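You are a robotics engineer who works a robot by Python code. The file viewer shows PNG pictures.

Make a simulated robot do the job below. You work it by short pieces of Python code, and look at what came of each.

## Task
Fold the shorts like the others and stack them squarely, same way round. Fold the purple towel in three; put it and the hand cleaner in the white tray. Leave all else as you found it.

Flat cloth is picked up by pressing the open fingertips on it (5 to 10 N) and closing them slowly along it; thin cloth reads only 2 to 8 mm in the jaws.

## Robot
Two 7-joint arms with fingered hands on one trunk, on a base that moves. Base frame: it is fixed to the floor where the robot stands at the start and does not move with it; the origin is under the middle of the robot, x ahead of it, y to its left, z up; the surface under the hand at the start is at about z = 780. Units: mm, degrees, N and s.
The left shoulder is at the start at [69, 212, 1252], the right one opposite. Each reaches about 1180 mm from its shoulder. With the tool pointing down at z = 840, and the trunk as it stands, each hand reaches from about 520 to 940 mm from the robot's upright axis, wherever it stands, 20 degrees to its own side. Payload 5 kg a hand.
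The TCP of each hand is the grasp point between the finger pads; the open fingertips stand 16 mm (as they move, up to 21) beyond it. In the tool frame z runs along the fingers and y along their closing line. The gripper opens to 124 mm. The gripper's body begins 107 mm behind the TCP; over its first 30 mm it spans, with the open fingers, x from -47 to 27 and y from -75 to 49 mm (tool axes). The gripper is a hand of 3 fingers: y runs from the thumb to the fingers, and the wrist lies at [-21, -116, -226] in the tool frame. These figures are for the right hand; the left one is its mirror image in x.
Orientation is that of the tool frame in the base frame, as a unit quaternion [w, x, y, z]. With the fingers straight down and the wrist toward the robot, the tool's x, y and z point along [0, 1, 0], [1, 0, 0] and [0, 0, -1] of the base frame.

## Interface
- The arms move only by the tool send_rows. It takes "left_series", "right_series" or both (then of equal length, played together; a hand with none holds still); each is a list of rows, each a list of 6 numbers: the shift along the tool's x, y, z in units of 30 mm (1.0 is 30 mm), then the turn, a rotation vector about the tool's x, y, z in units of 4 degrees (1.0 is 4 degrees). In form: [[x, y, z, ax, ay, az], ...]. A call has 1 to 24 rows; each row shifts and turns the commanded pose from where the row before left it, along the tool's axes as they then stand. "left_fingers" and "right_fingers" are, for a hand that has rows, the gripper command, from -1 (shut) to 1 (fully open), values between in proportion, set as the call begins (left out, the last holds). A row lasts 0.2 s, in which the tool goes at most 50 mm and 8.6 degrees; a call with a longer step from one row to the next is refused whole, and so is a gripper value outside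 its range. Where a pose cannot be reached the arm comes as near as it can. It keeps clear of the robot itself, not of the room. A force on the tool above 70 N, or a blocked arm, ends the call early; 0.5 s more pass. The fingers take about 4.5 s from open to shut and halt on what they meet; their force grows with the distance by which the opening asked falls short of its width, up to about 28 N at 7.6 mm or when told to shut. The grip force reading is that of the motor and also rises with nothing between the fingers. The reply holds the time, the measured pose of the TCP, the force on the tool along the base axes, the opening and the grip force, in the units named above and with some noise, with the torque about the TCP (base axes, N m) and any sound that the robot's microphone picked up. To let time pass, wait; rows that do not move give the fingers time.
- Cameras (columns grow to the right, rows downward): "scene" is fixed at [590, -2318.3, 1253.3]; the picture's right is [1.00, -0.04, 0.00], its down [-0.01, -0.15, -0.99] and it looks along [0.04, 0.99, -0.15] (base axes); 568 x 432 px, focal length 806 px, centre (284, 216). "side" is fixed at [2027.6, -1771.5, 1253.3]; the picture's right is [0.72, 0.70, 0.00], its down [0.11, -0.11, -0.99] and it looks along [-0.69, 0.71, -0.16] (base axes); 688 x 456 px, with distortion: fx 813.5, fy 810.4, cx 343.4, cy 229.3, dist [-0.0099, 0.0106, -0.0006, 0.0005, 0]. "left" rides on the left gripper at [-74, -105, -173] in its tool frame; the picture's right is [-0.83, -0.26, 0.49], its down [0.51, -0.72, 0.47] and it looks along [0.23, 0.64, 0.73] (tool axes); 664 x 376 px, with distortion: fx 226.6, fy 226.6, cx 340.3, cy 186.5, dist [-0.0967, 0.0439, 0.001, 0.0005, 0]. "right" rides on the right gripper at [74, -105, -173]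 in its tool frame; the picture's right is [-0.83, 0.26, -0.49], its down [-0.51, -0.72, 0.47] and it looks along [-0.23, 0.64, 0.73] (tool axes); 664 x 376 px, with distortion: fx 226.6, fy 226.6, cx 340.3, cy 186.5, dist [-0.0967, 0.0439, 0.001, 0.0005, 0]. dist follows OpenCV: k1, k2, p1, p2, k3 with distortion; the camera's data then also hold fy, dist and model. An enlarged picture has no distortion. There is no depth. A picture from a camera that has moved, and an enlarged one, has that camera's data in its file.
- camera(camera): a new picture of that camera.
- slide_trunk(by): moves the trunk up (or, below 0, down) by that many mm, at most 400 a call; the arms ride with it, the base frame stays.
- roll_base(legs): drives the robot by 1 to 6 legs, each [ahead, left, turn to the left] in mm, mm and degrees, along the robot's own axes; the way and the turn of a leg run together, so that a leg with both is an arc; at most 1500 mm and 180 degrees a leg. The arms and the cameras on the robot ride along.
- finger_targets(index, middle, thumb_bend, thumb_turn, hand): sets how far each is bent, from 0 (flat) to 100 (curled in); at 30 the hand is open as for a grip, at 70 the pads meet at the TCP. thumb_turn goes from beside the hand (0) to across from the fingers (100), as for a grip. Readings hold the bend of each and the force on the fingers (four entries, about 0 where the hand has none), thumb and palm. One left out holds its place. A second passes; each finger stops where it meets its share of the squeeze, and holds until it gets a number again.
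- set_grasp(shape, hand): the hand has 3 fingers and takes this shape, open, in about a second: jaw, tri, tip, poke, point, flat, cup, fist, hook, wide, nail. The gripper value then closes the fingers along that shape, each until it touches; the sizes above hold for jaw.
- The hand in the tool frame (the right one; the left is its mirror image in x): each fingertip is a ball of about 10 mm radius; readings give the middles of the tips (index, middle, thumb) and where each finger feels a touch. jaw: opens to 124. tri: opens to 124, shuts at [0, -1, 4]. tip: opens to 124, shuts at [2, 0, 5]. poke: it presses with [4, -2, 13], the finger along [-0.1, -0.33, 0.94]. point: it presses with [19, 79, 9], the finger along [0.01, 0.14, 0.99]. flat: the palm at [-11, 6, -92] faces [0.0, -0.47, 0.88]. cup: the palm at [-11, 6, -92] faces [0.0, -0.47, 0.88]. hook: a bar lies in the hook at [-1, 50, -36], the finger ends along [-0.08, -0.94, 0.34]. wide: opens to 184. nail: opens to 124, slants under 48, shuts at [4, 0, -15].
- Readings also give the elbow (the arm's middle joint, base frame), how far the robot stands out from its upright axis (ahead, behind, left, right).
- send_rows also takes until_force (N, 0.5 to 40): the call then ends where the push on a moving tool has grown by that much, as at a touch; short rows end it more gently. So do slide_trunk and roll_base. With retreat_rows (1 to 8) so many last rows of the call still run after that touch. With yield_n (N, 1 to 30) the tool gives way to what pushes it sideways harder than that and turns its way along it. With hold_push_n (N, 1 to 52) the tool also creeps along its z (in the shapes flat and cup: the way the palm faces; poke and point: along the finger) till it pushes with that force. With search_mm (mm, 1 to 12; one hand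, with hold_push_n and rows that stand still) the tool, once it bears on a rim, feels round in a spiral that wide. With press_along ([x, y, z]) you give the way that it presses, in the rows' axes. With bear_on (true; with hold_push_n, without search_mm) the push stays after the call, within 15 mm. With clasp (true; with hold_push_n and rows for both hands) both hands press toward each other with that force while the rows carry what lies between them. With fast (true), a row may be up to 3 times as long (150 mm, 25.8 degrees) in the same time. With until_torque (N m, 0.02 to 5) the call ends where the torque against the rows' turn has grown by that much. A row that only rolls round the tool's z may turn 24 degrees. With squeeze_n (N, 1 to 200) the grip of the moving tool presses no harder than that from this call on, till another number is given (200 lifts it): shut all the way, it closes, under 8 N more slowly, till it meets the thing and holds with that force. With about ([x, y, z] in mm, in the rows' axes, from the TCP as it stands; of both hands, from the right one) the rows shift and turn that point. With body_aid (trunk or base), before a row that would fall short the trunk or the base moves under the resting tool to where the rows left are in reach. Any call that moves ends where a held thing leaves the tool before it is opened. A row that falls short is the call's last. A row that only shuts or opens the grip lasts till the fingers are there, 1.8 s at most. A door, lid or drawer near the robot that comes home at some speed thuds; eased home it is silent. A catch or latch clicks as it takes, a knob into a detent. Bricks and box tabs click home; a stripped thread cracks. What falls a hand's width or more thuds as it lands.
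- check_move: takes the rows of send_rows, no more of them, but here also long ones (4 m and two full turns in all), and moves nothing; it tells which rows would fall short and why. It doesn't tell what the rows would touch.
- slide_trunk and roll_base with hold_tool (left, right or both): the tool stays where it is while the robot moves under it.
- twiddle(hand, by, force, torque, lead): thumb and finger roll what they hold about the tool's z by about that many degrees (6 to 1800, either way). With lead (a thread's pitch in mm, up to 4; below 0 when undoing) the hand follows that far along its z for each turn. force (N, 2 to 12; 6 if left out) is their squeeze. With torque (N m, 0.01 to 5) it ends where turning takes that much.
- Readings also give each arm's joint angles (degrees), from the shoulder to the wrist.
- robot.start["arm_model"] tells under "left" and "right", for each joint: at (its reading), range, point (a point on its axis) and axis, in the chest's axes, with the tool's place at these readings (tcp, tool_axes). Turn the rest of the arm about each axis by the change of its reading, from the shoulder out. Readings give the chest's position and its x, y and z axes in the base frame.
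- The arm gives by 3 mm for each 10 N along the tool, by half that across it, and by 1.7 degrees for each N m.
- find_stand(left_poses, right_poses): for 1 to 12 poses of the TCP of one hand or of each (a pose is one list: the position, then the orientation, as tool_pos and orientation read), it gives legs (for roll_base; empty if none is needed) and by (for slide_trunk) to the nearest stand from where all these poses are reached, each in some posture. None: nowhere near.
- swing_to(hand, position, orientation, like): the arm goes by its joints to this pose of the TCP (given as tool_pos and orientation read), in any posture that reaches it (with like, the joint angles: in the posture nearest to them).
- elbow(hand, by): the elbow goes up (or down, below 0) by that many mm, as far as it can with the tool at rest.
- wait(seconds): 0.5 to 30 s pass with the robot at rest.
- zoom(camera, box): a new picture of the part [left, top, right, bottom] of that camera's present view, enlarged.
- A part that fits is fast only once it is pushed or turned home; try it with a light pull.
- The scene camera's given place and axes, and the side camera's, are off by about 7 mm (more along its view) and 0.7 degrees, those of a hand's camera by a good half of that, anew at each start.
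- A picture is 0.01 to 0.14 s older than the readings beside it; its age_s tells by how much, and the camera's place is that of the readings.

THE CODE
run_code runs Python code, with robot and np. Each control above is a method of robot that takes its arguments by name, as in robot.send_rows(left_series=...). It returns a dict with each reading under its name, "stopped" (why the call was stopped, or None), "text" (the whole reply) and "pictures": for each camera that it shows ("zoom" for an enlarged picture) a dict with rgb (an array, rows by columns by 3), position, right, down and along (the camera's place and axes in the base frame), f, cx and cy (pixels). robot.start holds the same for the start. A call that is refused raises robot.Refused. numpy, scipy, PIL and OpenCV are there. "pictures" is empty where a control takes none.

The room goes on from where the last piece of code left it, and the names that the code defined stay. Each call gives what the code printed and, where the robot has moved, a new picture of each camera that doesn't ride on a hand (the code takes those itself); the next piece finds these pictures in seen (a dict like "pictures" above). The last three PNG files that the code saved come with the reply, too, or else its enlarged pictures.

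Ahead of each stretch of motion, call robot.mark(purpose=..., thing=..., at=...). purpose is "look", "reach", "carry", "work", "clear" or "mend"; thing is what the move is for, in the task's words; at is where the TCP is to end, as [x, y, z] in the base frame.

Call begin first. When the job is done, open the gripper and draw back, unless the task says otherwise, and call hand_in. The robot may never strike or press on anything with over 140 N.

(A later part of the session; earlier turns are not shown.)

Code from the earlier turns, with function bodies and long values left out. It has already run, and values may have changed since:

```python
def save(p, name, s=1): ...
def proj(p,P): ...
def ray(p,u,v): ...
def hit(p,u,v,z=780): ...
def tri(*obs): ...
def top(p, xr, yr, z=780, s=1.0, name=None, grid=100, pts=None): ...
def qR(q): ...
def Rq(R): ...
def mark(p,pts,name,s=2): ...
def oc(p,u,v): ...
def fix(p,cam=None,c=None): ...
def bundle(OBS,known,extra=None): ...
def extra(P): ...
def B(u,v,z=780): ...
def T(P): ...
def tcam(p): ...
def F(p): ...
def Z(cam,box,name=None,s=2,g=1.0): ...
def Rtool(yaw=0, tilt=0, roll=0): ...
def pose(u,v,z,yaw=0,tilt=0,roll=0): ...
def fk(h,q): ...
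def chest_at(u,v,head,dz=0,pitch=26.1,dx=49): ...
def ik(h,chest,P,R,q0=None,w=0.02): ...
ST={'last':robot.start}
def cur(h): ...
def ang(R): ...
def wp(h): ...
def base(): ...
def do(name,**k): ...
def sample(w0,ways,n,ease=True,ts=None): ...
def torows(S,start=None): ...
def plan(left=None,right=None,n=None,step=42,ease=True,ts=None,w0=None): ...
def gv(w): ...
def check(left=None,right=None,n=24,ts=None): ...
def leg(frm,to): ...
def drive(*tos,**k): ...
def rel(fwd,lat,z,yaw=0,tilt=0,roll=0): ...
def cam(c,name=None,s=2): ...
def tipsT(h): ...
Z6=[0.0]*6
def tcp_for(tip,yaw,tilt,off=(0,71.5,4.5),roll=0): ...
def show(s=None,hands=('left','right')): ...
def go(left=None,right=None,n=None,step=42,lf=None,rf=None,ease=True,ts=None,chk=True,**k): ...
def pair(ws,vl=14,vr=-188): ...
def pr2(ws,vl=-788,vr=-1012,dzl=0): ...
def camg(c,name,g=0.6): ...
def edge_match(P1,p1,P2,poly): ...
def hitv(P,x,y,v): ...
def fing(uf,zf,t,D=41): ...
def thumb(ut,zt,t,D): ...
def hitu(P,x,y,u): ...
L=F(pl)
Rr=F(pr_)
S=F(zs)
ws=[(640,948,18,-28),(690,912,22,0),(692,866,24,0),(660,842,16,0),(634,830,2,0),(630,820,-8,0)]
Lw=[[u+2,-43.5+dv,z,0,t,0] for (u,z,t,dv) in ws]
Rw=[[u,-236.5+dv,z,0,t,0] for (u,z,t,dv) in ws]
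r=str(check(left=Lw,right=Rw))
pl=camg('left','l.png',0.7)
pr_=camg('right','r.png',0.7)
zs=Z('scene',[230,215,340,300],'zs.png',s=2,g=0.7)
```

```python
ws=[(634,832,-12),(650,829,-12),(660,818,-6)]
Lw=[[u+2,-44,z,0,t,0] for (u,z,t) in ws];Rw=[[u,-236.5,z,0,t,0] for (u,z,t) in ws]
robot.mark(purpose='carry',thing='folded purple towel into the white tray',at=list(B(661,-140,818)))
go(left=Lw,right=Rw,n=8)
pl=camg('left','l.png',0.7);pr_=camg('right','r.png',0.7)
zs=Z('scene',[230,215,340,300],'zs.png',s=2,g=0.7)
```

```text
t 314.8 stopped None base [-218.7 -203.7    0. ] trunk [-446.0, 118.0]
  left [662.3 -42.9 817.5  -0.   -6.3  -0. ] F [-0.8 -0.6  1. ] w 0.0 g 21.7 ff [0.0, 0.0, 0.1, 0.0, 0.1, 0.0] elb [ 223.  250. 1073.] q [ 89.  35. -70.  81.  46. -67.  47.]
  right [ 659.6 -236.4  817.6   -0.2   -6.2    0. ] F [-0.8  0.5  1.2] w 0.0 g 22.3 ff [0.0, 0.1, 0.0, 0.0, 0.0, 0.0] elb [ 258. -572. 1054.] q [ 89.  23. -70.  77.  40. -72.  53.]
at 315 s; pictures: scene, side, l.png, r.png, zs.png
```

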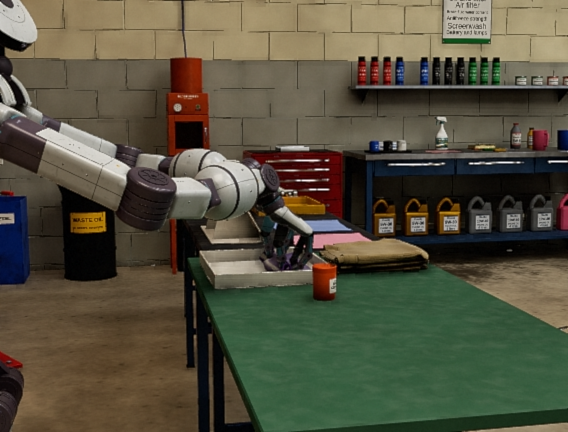

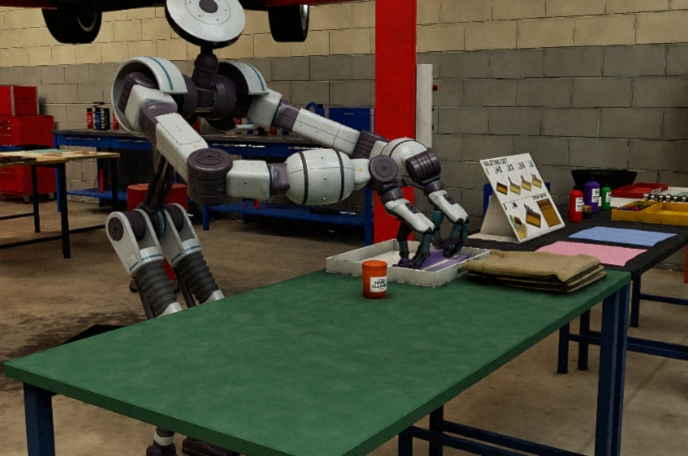

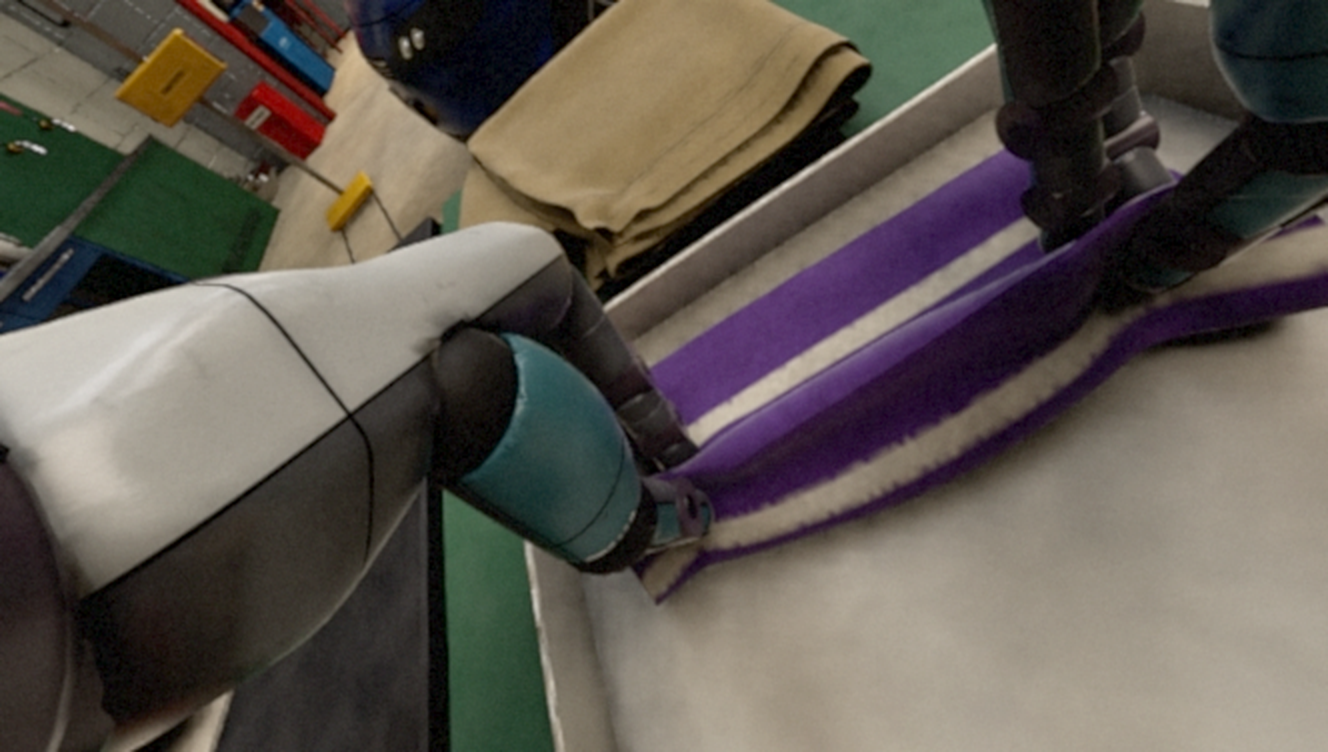

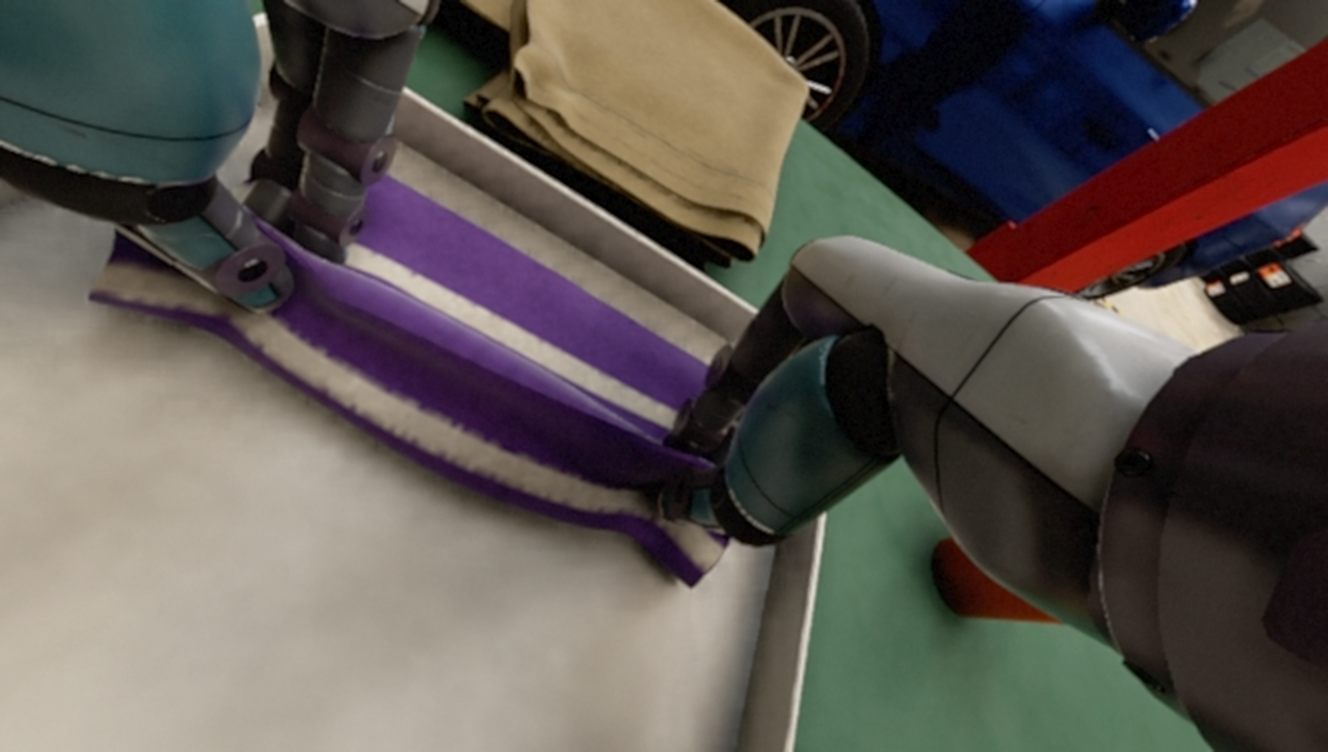

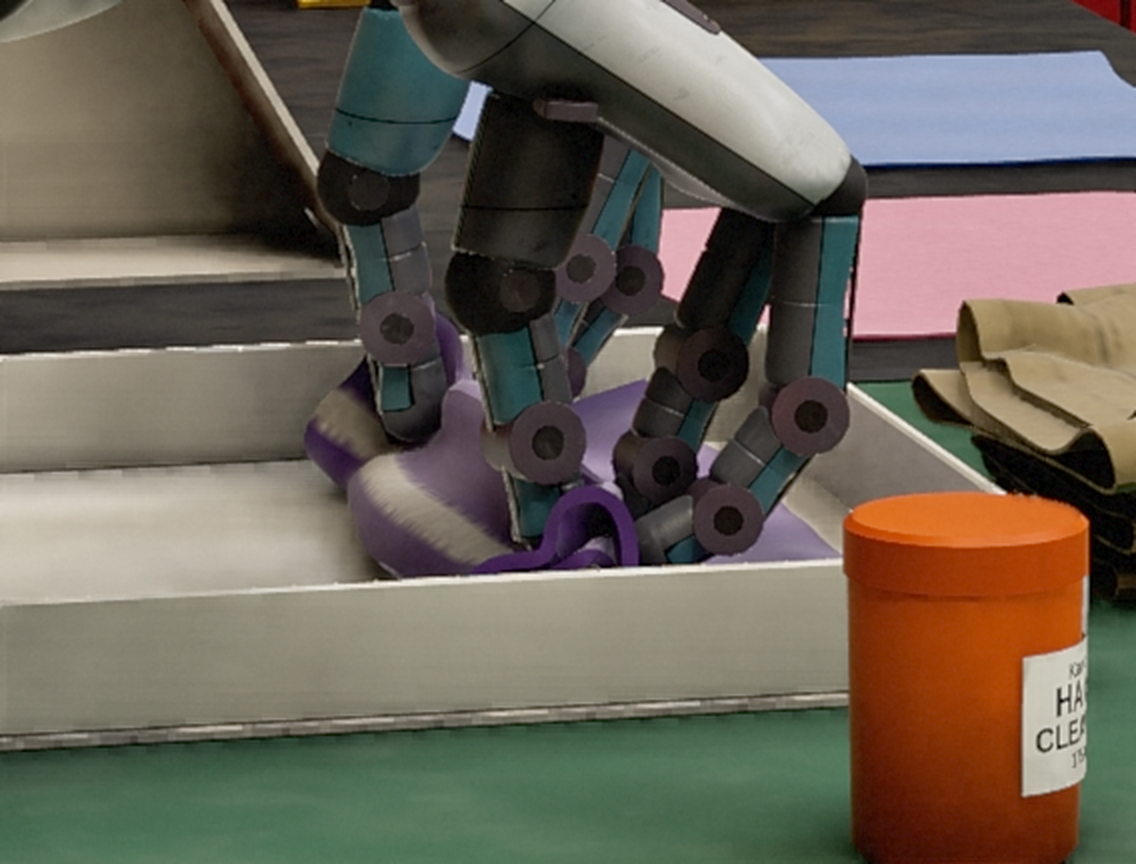

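```python
robot.mark(purpose='work',thing='folded purple towel, smooth the ridge',at=list(B(636,-140,808)))
go(left=[[661,-43.5,813,0,3,0]],right=[[659,-236.5,813,0,3,0]],n=3,quiet=True)
do('send_rows',left_series=[Z6]*4,right_series=[Z6]*4,hold_push_n=5)
show()
row=[0,-2.2/30,0,0,0,0]
do('send_rows',left_series=[Z6]+[row]*10+[Z6],right_series=[Z6]+[row]*10+[Z6],hold_push_n=5,left_fingers=gv(62),right_fingers=gv(62))
show()
pl=camg('left','l.png',0.7);pr_=camg('right','r.png',0.7)
zs=Z('scene',[230,215,340,300],'zs.png',s=2,g=0.7)
```

```text
t 317.1 stopped None base [-218.7 -203.7    0. ] trunk [-446.0, 118.0]
  left [661.  -44.  813.1   0.2   3.4   0. ] F [-0.2  0.   3.8] w 0.0 g 22.1 ff [0.1, 0.1, 0.0, 0.0, 0.0, 0.0] elb [ 201.  269. 1058.] q [ 85.  38. -70.  87.  34. -62.  54.]
  right [ 658.7 -236.5  815.3    0.1    2.9    0.3] F [-0.4  0.4  4.7] w 0.0 g 21.8 ff [0.0, 0.1, 0.0, 0.1, 0.0, 0.0] elb [ 242. -594. 1043.] q [ 86.  26. -72.  83.  30. -68.  60.]
t 324.7 stopped None base [-218.7 -203.7    0. ] trunk [-446.0, 118.0]
  left [639.6 -43.8 811.3   0.2   3.3   0.1] F [1.5 0.2 2.7] w 34.6 g 0.8 ff [0.0, 0.0, 0.1, 0.1, 0.0, 0.1] elb [ 190.  280. 1054.] q [ 84.  39. -70.  91.  33. -63.  56.]
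  right [ 638.1 -237.3  811.9    0.2    3.1    0.2] F [0.8 0.6 5.2] w 28.5 g 0.2 ff [0.0, 0.0, 0.1, 0.0, 0.0, 0.0] elb [ 233. -605. 1035.] q [ 85.  27. -72.  87.  28. -70.  61.]
at 325 s; pictures: scene, side, l.png, r.png, zs.png
```

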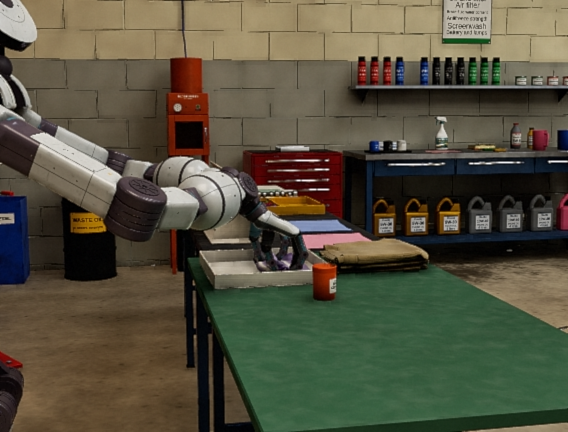

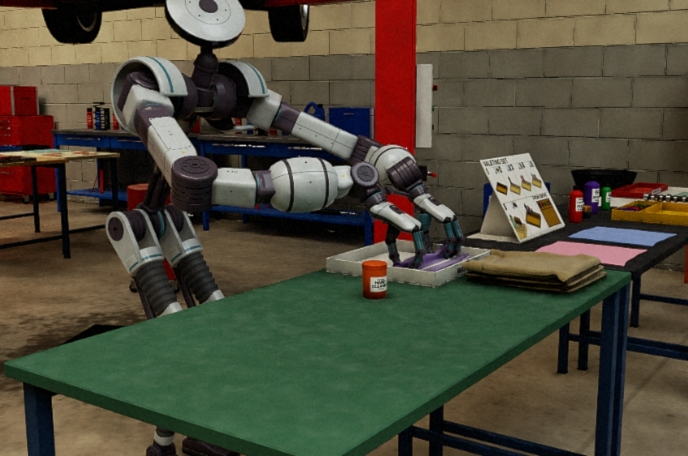

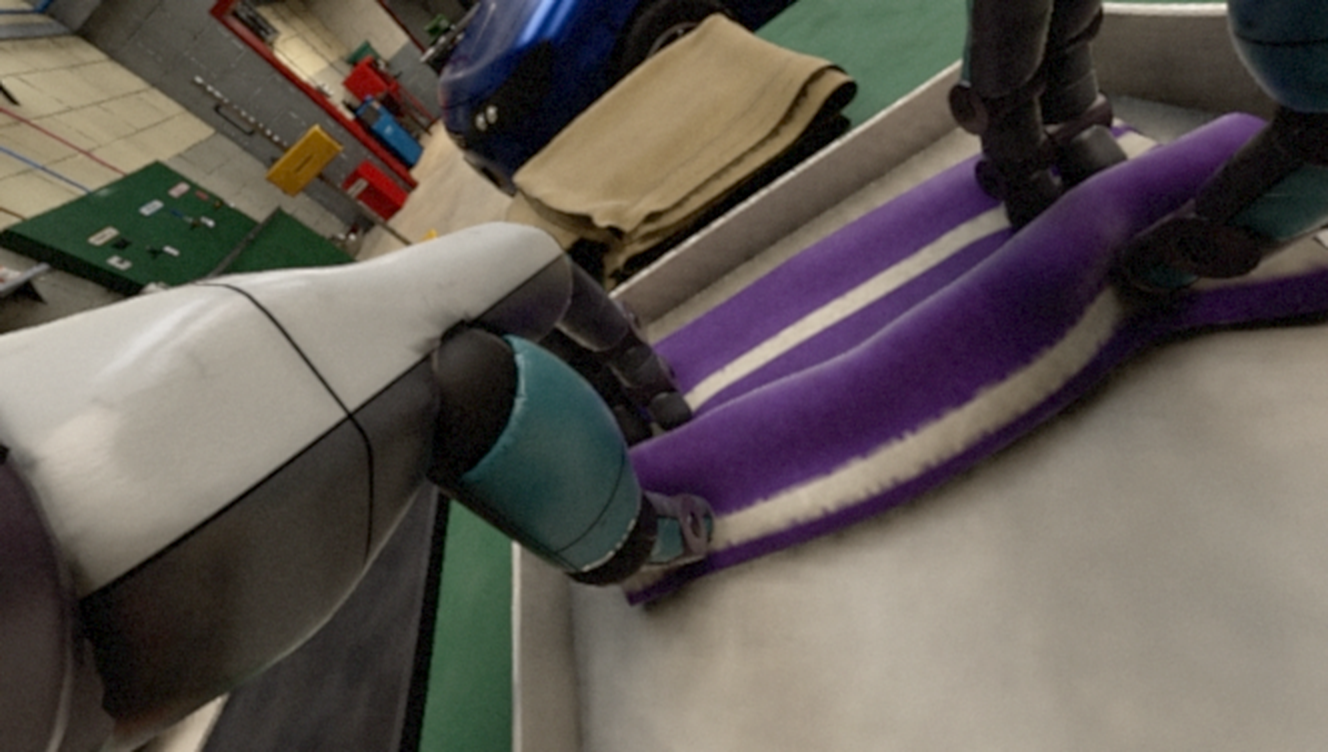

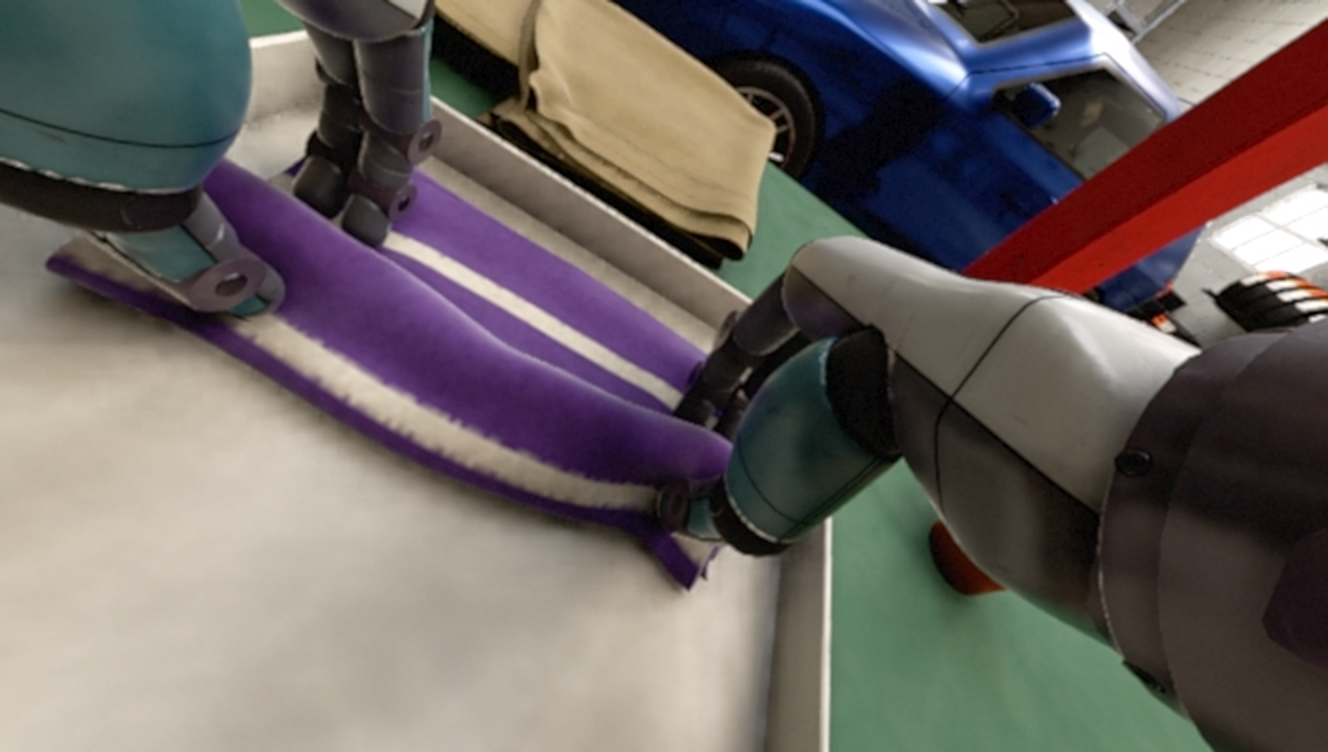

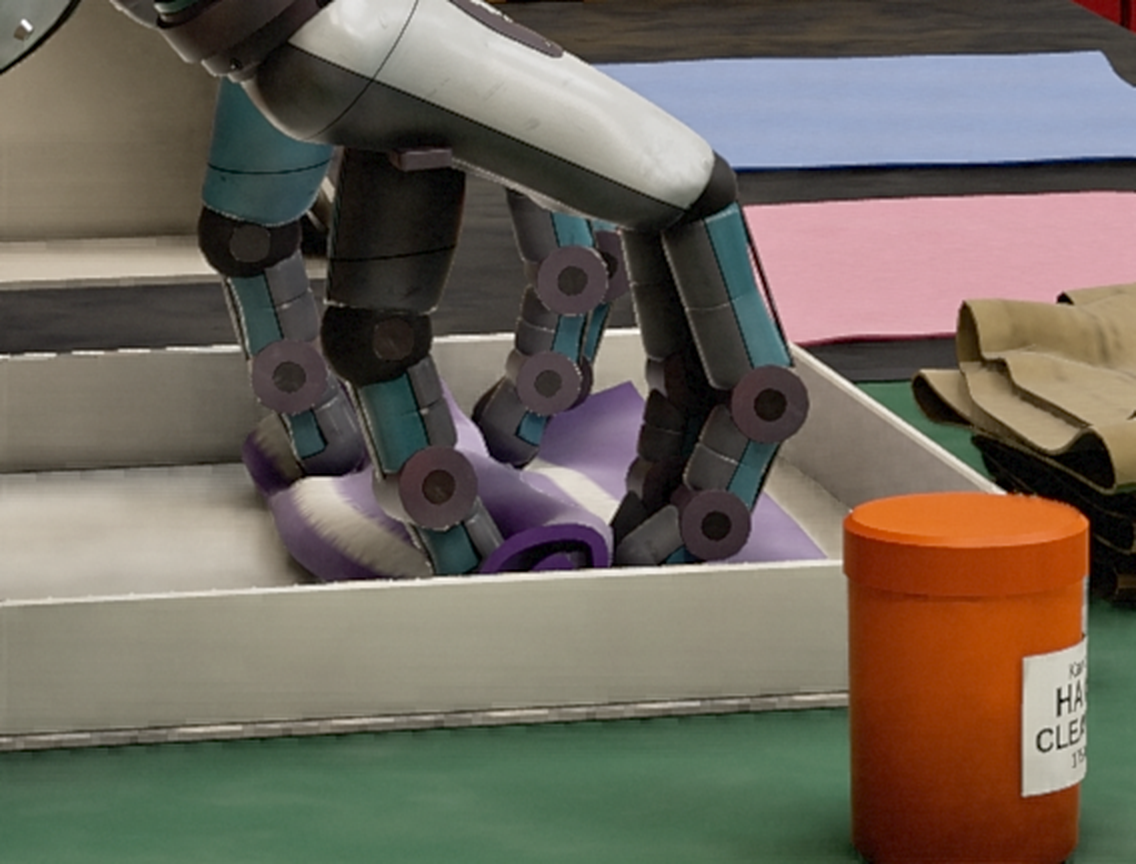

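```python
row=[0,-1.3/30,-0.3/30,0,0,0]
do('send_rows',left_series=[row]*8,right_series=[row]*8)
show();print(np.round(tipsT('left'),1),np.round(tipsT('right'),1))
pl=camg('left','l.png',0.7);pr_=camg('right','r.png',0.7)
zs=Z('scene',[230,215,340,300],'zs.png',s=2,g=0.7)
```

```text
t 326.8 stopped None base [-218.7 -203.7    0. ] trunk [-446.0, 118.0]
  left [628.9 -44.3 812.2   0.2   3.4   0. ] F [1.  0.1 1.9] w 34.6 g 0.7 ff [0.1, 0.1, 0.1, 0.0, 0.0, 0.0] elb [ 185.  286. 1053.] q [ 83.  40. -70.  93.  32. -64.  57.]
  right [ 627.  -237.3  812.5    0.2    2.9    0.2] F [0.8 0.2 3.3] w 28.5 g 0.6 ff [0.0, 0.1, 0.0, 0.0, 0.1, 0.1] elb [ 230. -610. 1033.] q [ 85.  28. -72.  89.  28. -70.  62.]
[[656.2 -52.3 810.1]
 [658.  -30.1 808.9]
 [602.7 -44.3 806.3]] [[ 649.7 -229.2  809.1]
 [ 648.9 -252.1  809.8]
 [ 602.5 -237.7  807.9]]
at 327 s; pictures: scene, side, l.png, r.png, zs.png
```

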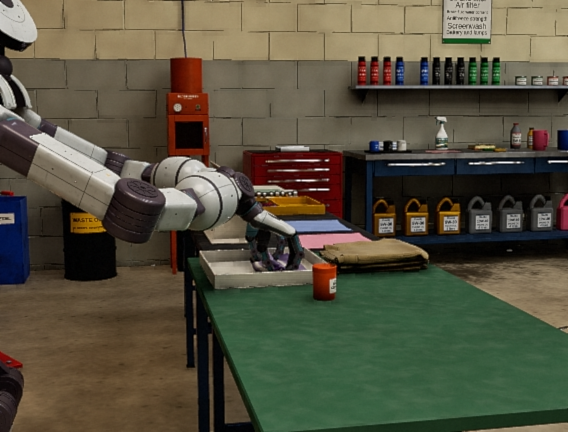

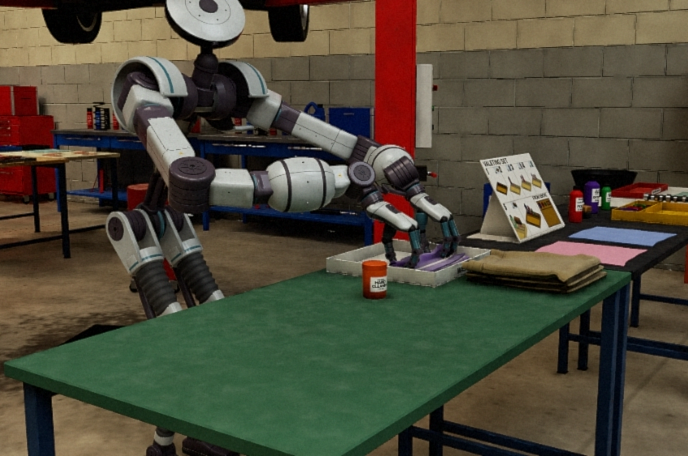

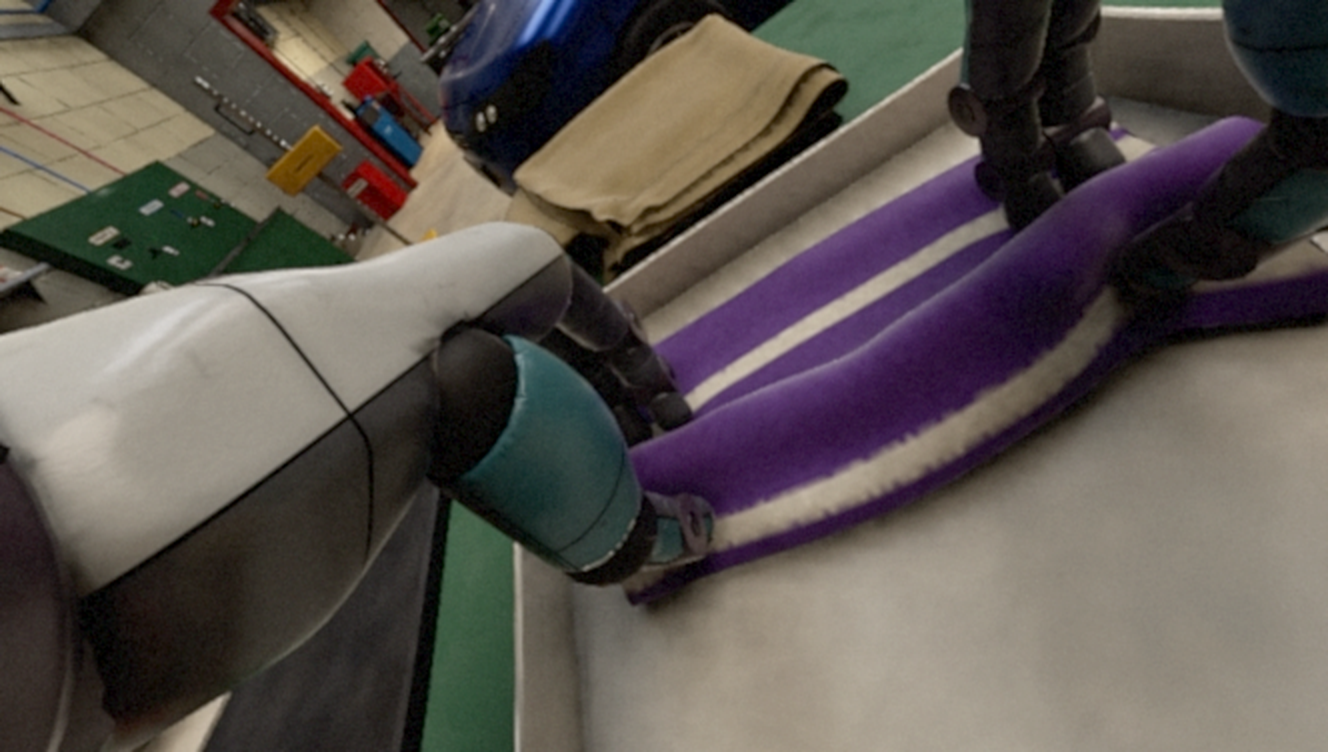

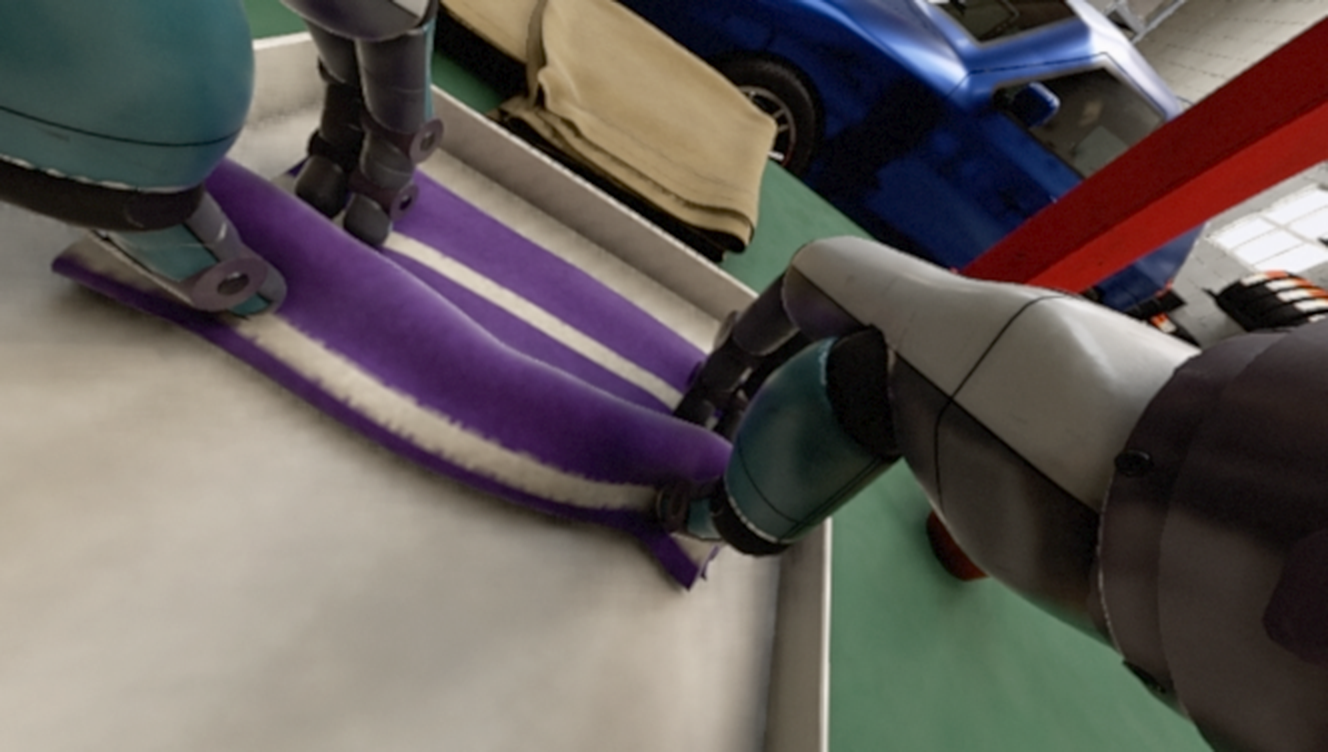

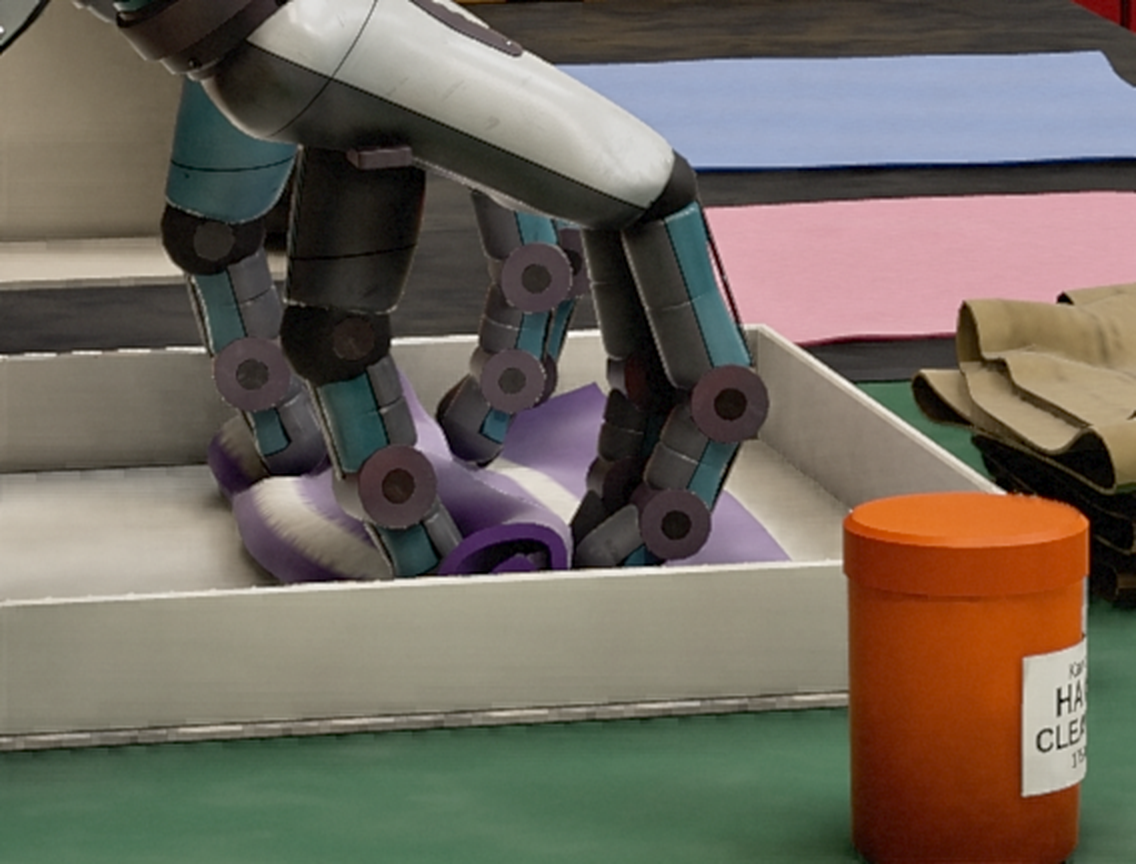

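```python
r=do('send_rows',left_series=[Z6]*6,right_series=[Z6]*6,left_fingers=gv(66),right_fingers=gv(66))
print(ST['last']['text'][:1500] if 'text' in ST['last'] else '')
show();print(np.round(tipsT('left'),1),np.round(tipsT('right'),1))
pl=camg('left','l.png',0.7);pr_=camg('right','r.png',0.7)
zs=Z('scene',[230,215,340,300],'zs.png',s=2,g=0.7)
```

```text
clock: 329.4
left_tool_pos: [626.7, 65.6, 812.3]
left_orientation: [0.018, 0.641, 0.767, 0.022]
left_wrist_force: [0.3, 0.4, 1.6]
left_mean force: [0.73, 0.27, 1.92]
left_ft_torque: [-0.08, 0.21, -0.06]
left_gripper_width: 65.9
left_grasp_force: 0.0
left_shape: jaw
left_bend: [48.0, 49.0, 49.0, 100.0]
left_finger forces: [0.1, 0.0, 0.0, 0.0, 0.0, 0.1]
left_fingertips: [[-8.0, 42.5, 5.2], [15.1, 42.8, 4.8], [-0.1, -44.1, 5.2]]
left_joint angles: [83.2, 40.0, -69.8, 92.7, 32.5, -64.1, 57.0]
left_elbow: [132.1, 314.1, 1053.0]
right_tool_pos: [657.8, -124.4, 812.7]
right_orientation: [0.014, 0.641, 0.767, 0.02]
right_wrist_force: [-1.3, -0.2, 3.6]
right_mean force: [0.19, -0.17, 4.05]
right_ft_torque: [0.01, 0.05, -0.01]
right_gripper_width: 51.8
right_grasp_force: 1.7
right_shape: jaw
right_bend: [54.0, 53.0, 52.0, 100.0]
right_finger forces: [0.0, 0.0, 0.1, 0.1, 0.0, 0.0]
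right_fingertips: [[8.0, 33.8, 4.7], [-14.7, 35.6, 4.2], [0.1, -35.1, 3.0]]
right_joint angles: [84.6, 27.5, -71.6, 89.2, 28.2, -70.7, 61.7]
right_elbow: [332.0, -560.9, 1033.1]
left joints allow a turn about the tool's z of: [190.0, -140.0]
right joints allow a turn about the tool's z of: [140.0, -160.0]
trunk travel left (down, up): [-446.0, 118.0]
robot x, y, heading: [-180.0, -238.6, 10.0]
stands out: [930.0, 260.0, 580.0, 490.0]
chest position: [-130.7, -232.0, 1261.6]
chest axes: [[0.8857, 0.1524, -0.4384], [-0.1696, 0.9855, 0.0], [0.4321, 0.0744, 0.8988]]
t 329.4 stopped None base [-218.7 -203.7    0. ] trunk [-446.0, 118.0]
  left [628.6 -44.2 812.3   0.2   3.3   0. ] F [0.4 0.3 1.6] w 65.9 g 0.0 ff [0.1, 0.0, 0.0, 0.0, 0.0, 0.1] elb [ 185.  286. 1053.] q [ 83.  40. -70.  93.  32. -64.  57.]
  right [ 626.2 -236.7  812.7    0.2    2.8    0.2] F [-1.3  0.   3.6] w 51.8 g 1.7 ff [0.0, 0.0, 0.1, 0.1, 0.0, 0.0] elb [ 230. -610. 1033.] q [ 85.  28. -72.  89.  28. -71.  62.]
[[671.3 -52.  809.5]
 [671.5 -28.9 809.9]
 [584.8 -44.5 804.6]] [[ 660.2 -228.6  809.7]
 [ 662.  -251.3  810.2]
 [ 591.3 -236.8  808. ]]
at 329 s; pictures: scene, side, l.png, r.png, zs.png
```

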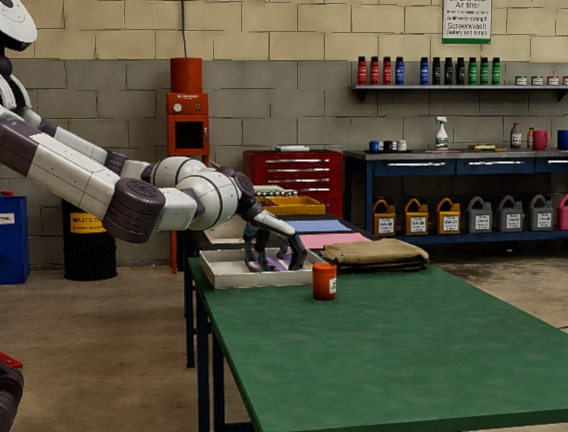

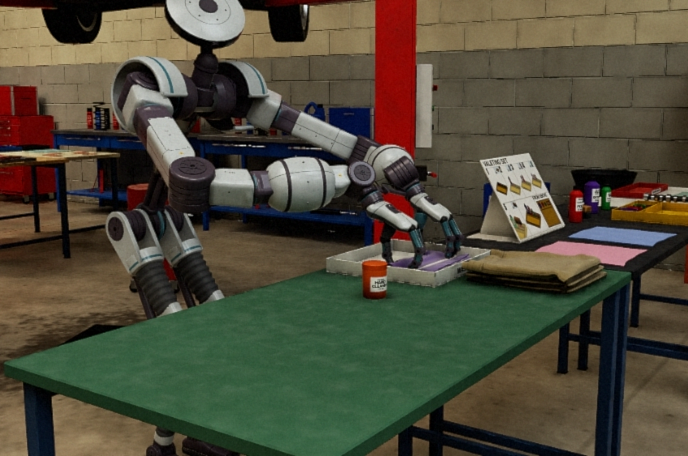

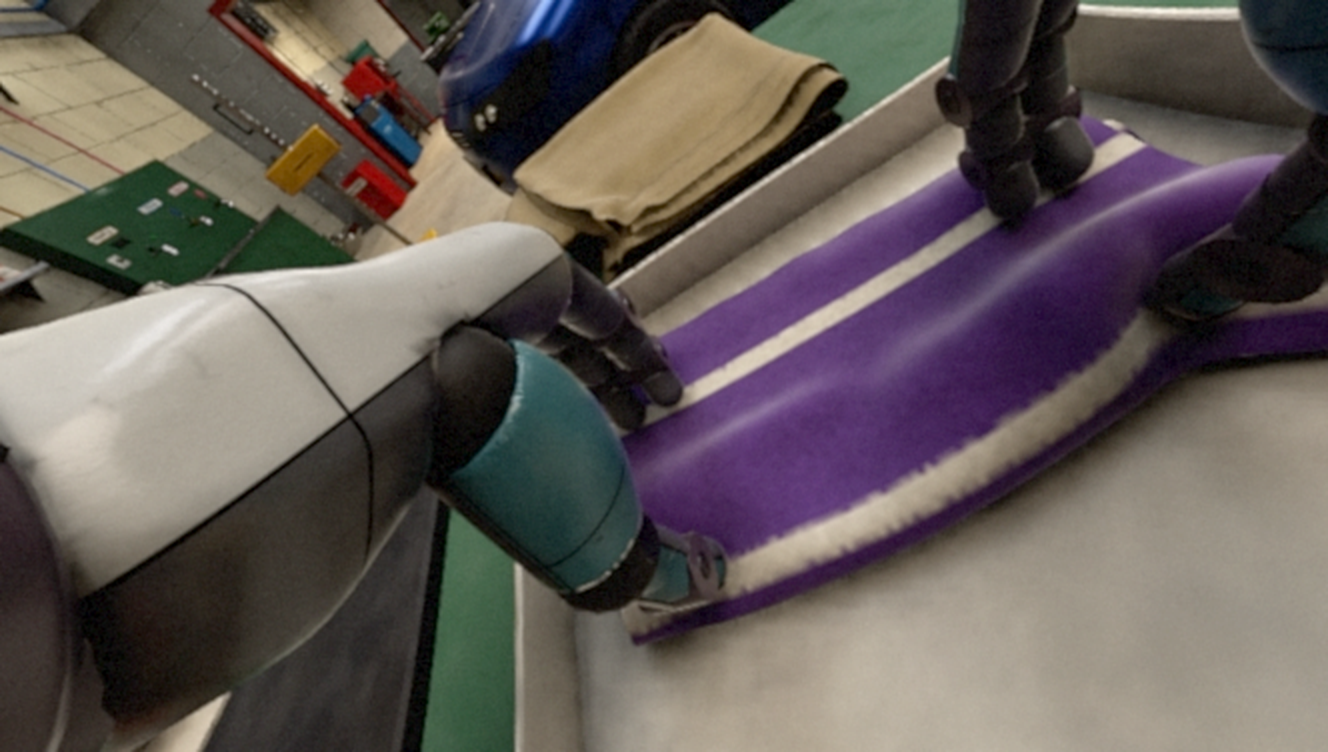

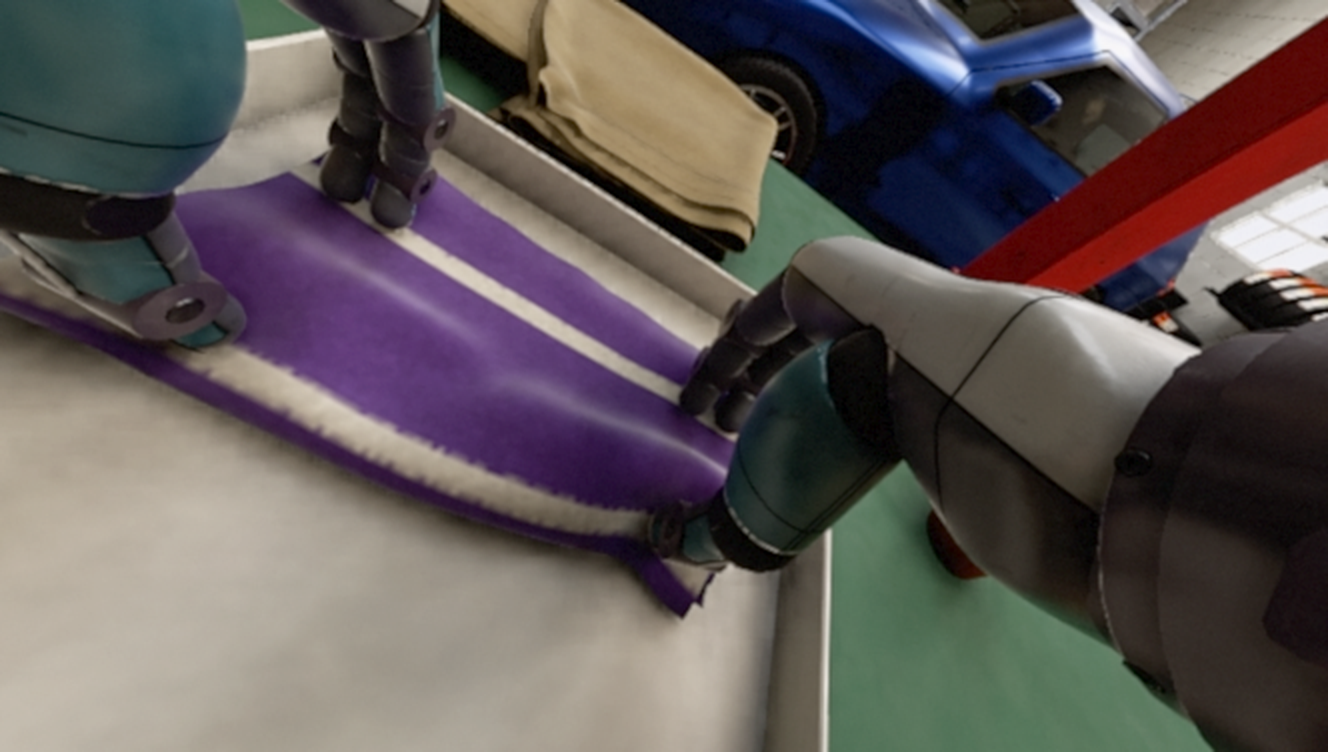

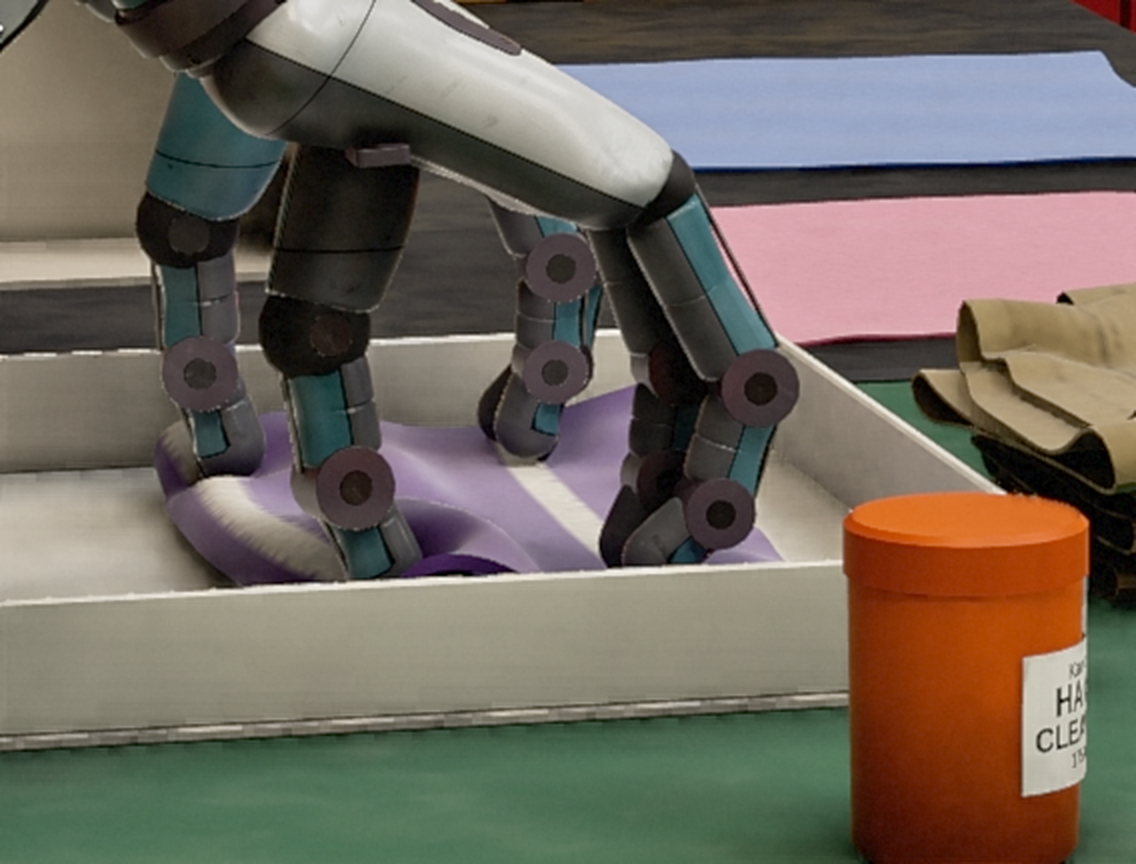

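```python
go(left=[[628.5,-44,810.5,0,0.5,0]],right=[[626,-236.5,811,0,-1,0]],n=2,quiet=True)
do('send_rows',left_series=[Z6]*5,right_series=[Z6]*5,left_fingers=gv(74),right_fingers=gv(74))
show();print(np.round(tipsT('left'),1),np.round(tipsT('right'),1))
pl=camg('left','l.png',0.7);pr_=camg('right','r.png',0.7)
zs=Z('scene',[230,215,340,300],'zs.png',s=2,g=0.7)
```

```text
t 333.5 stopped None base [-218.7 -203.7    0. ] trunk [-446.0, 117.0]
  left [628.8 -44.4 810.9  -0.2   0.8   0.1] F [ 0.3 -0.1  2.6] w 75.5 g 0.0 ff [0.1, 0.0, 0.0, 0.0, 0.1, 0.0] elb [ 190.  282. 1056.] q [ 84.  39. -70.  91.  36. -65.  55.]
  right [ 626.8 -237.3  812.8   -0.3   -0.8   -0.1] F [-0.4  0.3  1. ] w 48.3 g 1.8 ff [0.1, 0.0, 0.1, 0.1, 0.1, 0.0] elb [ 236. -602. 1037.] q [ 86.  26. -71.  87.  32. -73.  60.]
[[675.1 -52.4 807.4]
 [675.8 -28.9 807.9]
 [579.7 -44.4 806.2]] [[ 660.9 -228.9  808.3]
 [ 661.6 -252.6  807.9]
 [ 597.  -236.8  810.3]]
at 334 s; pictures: scene, side, l.png, r.png, zs.png
```

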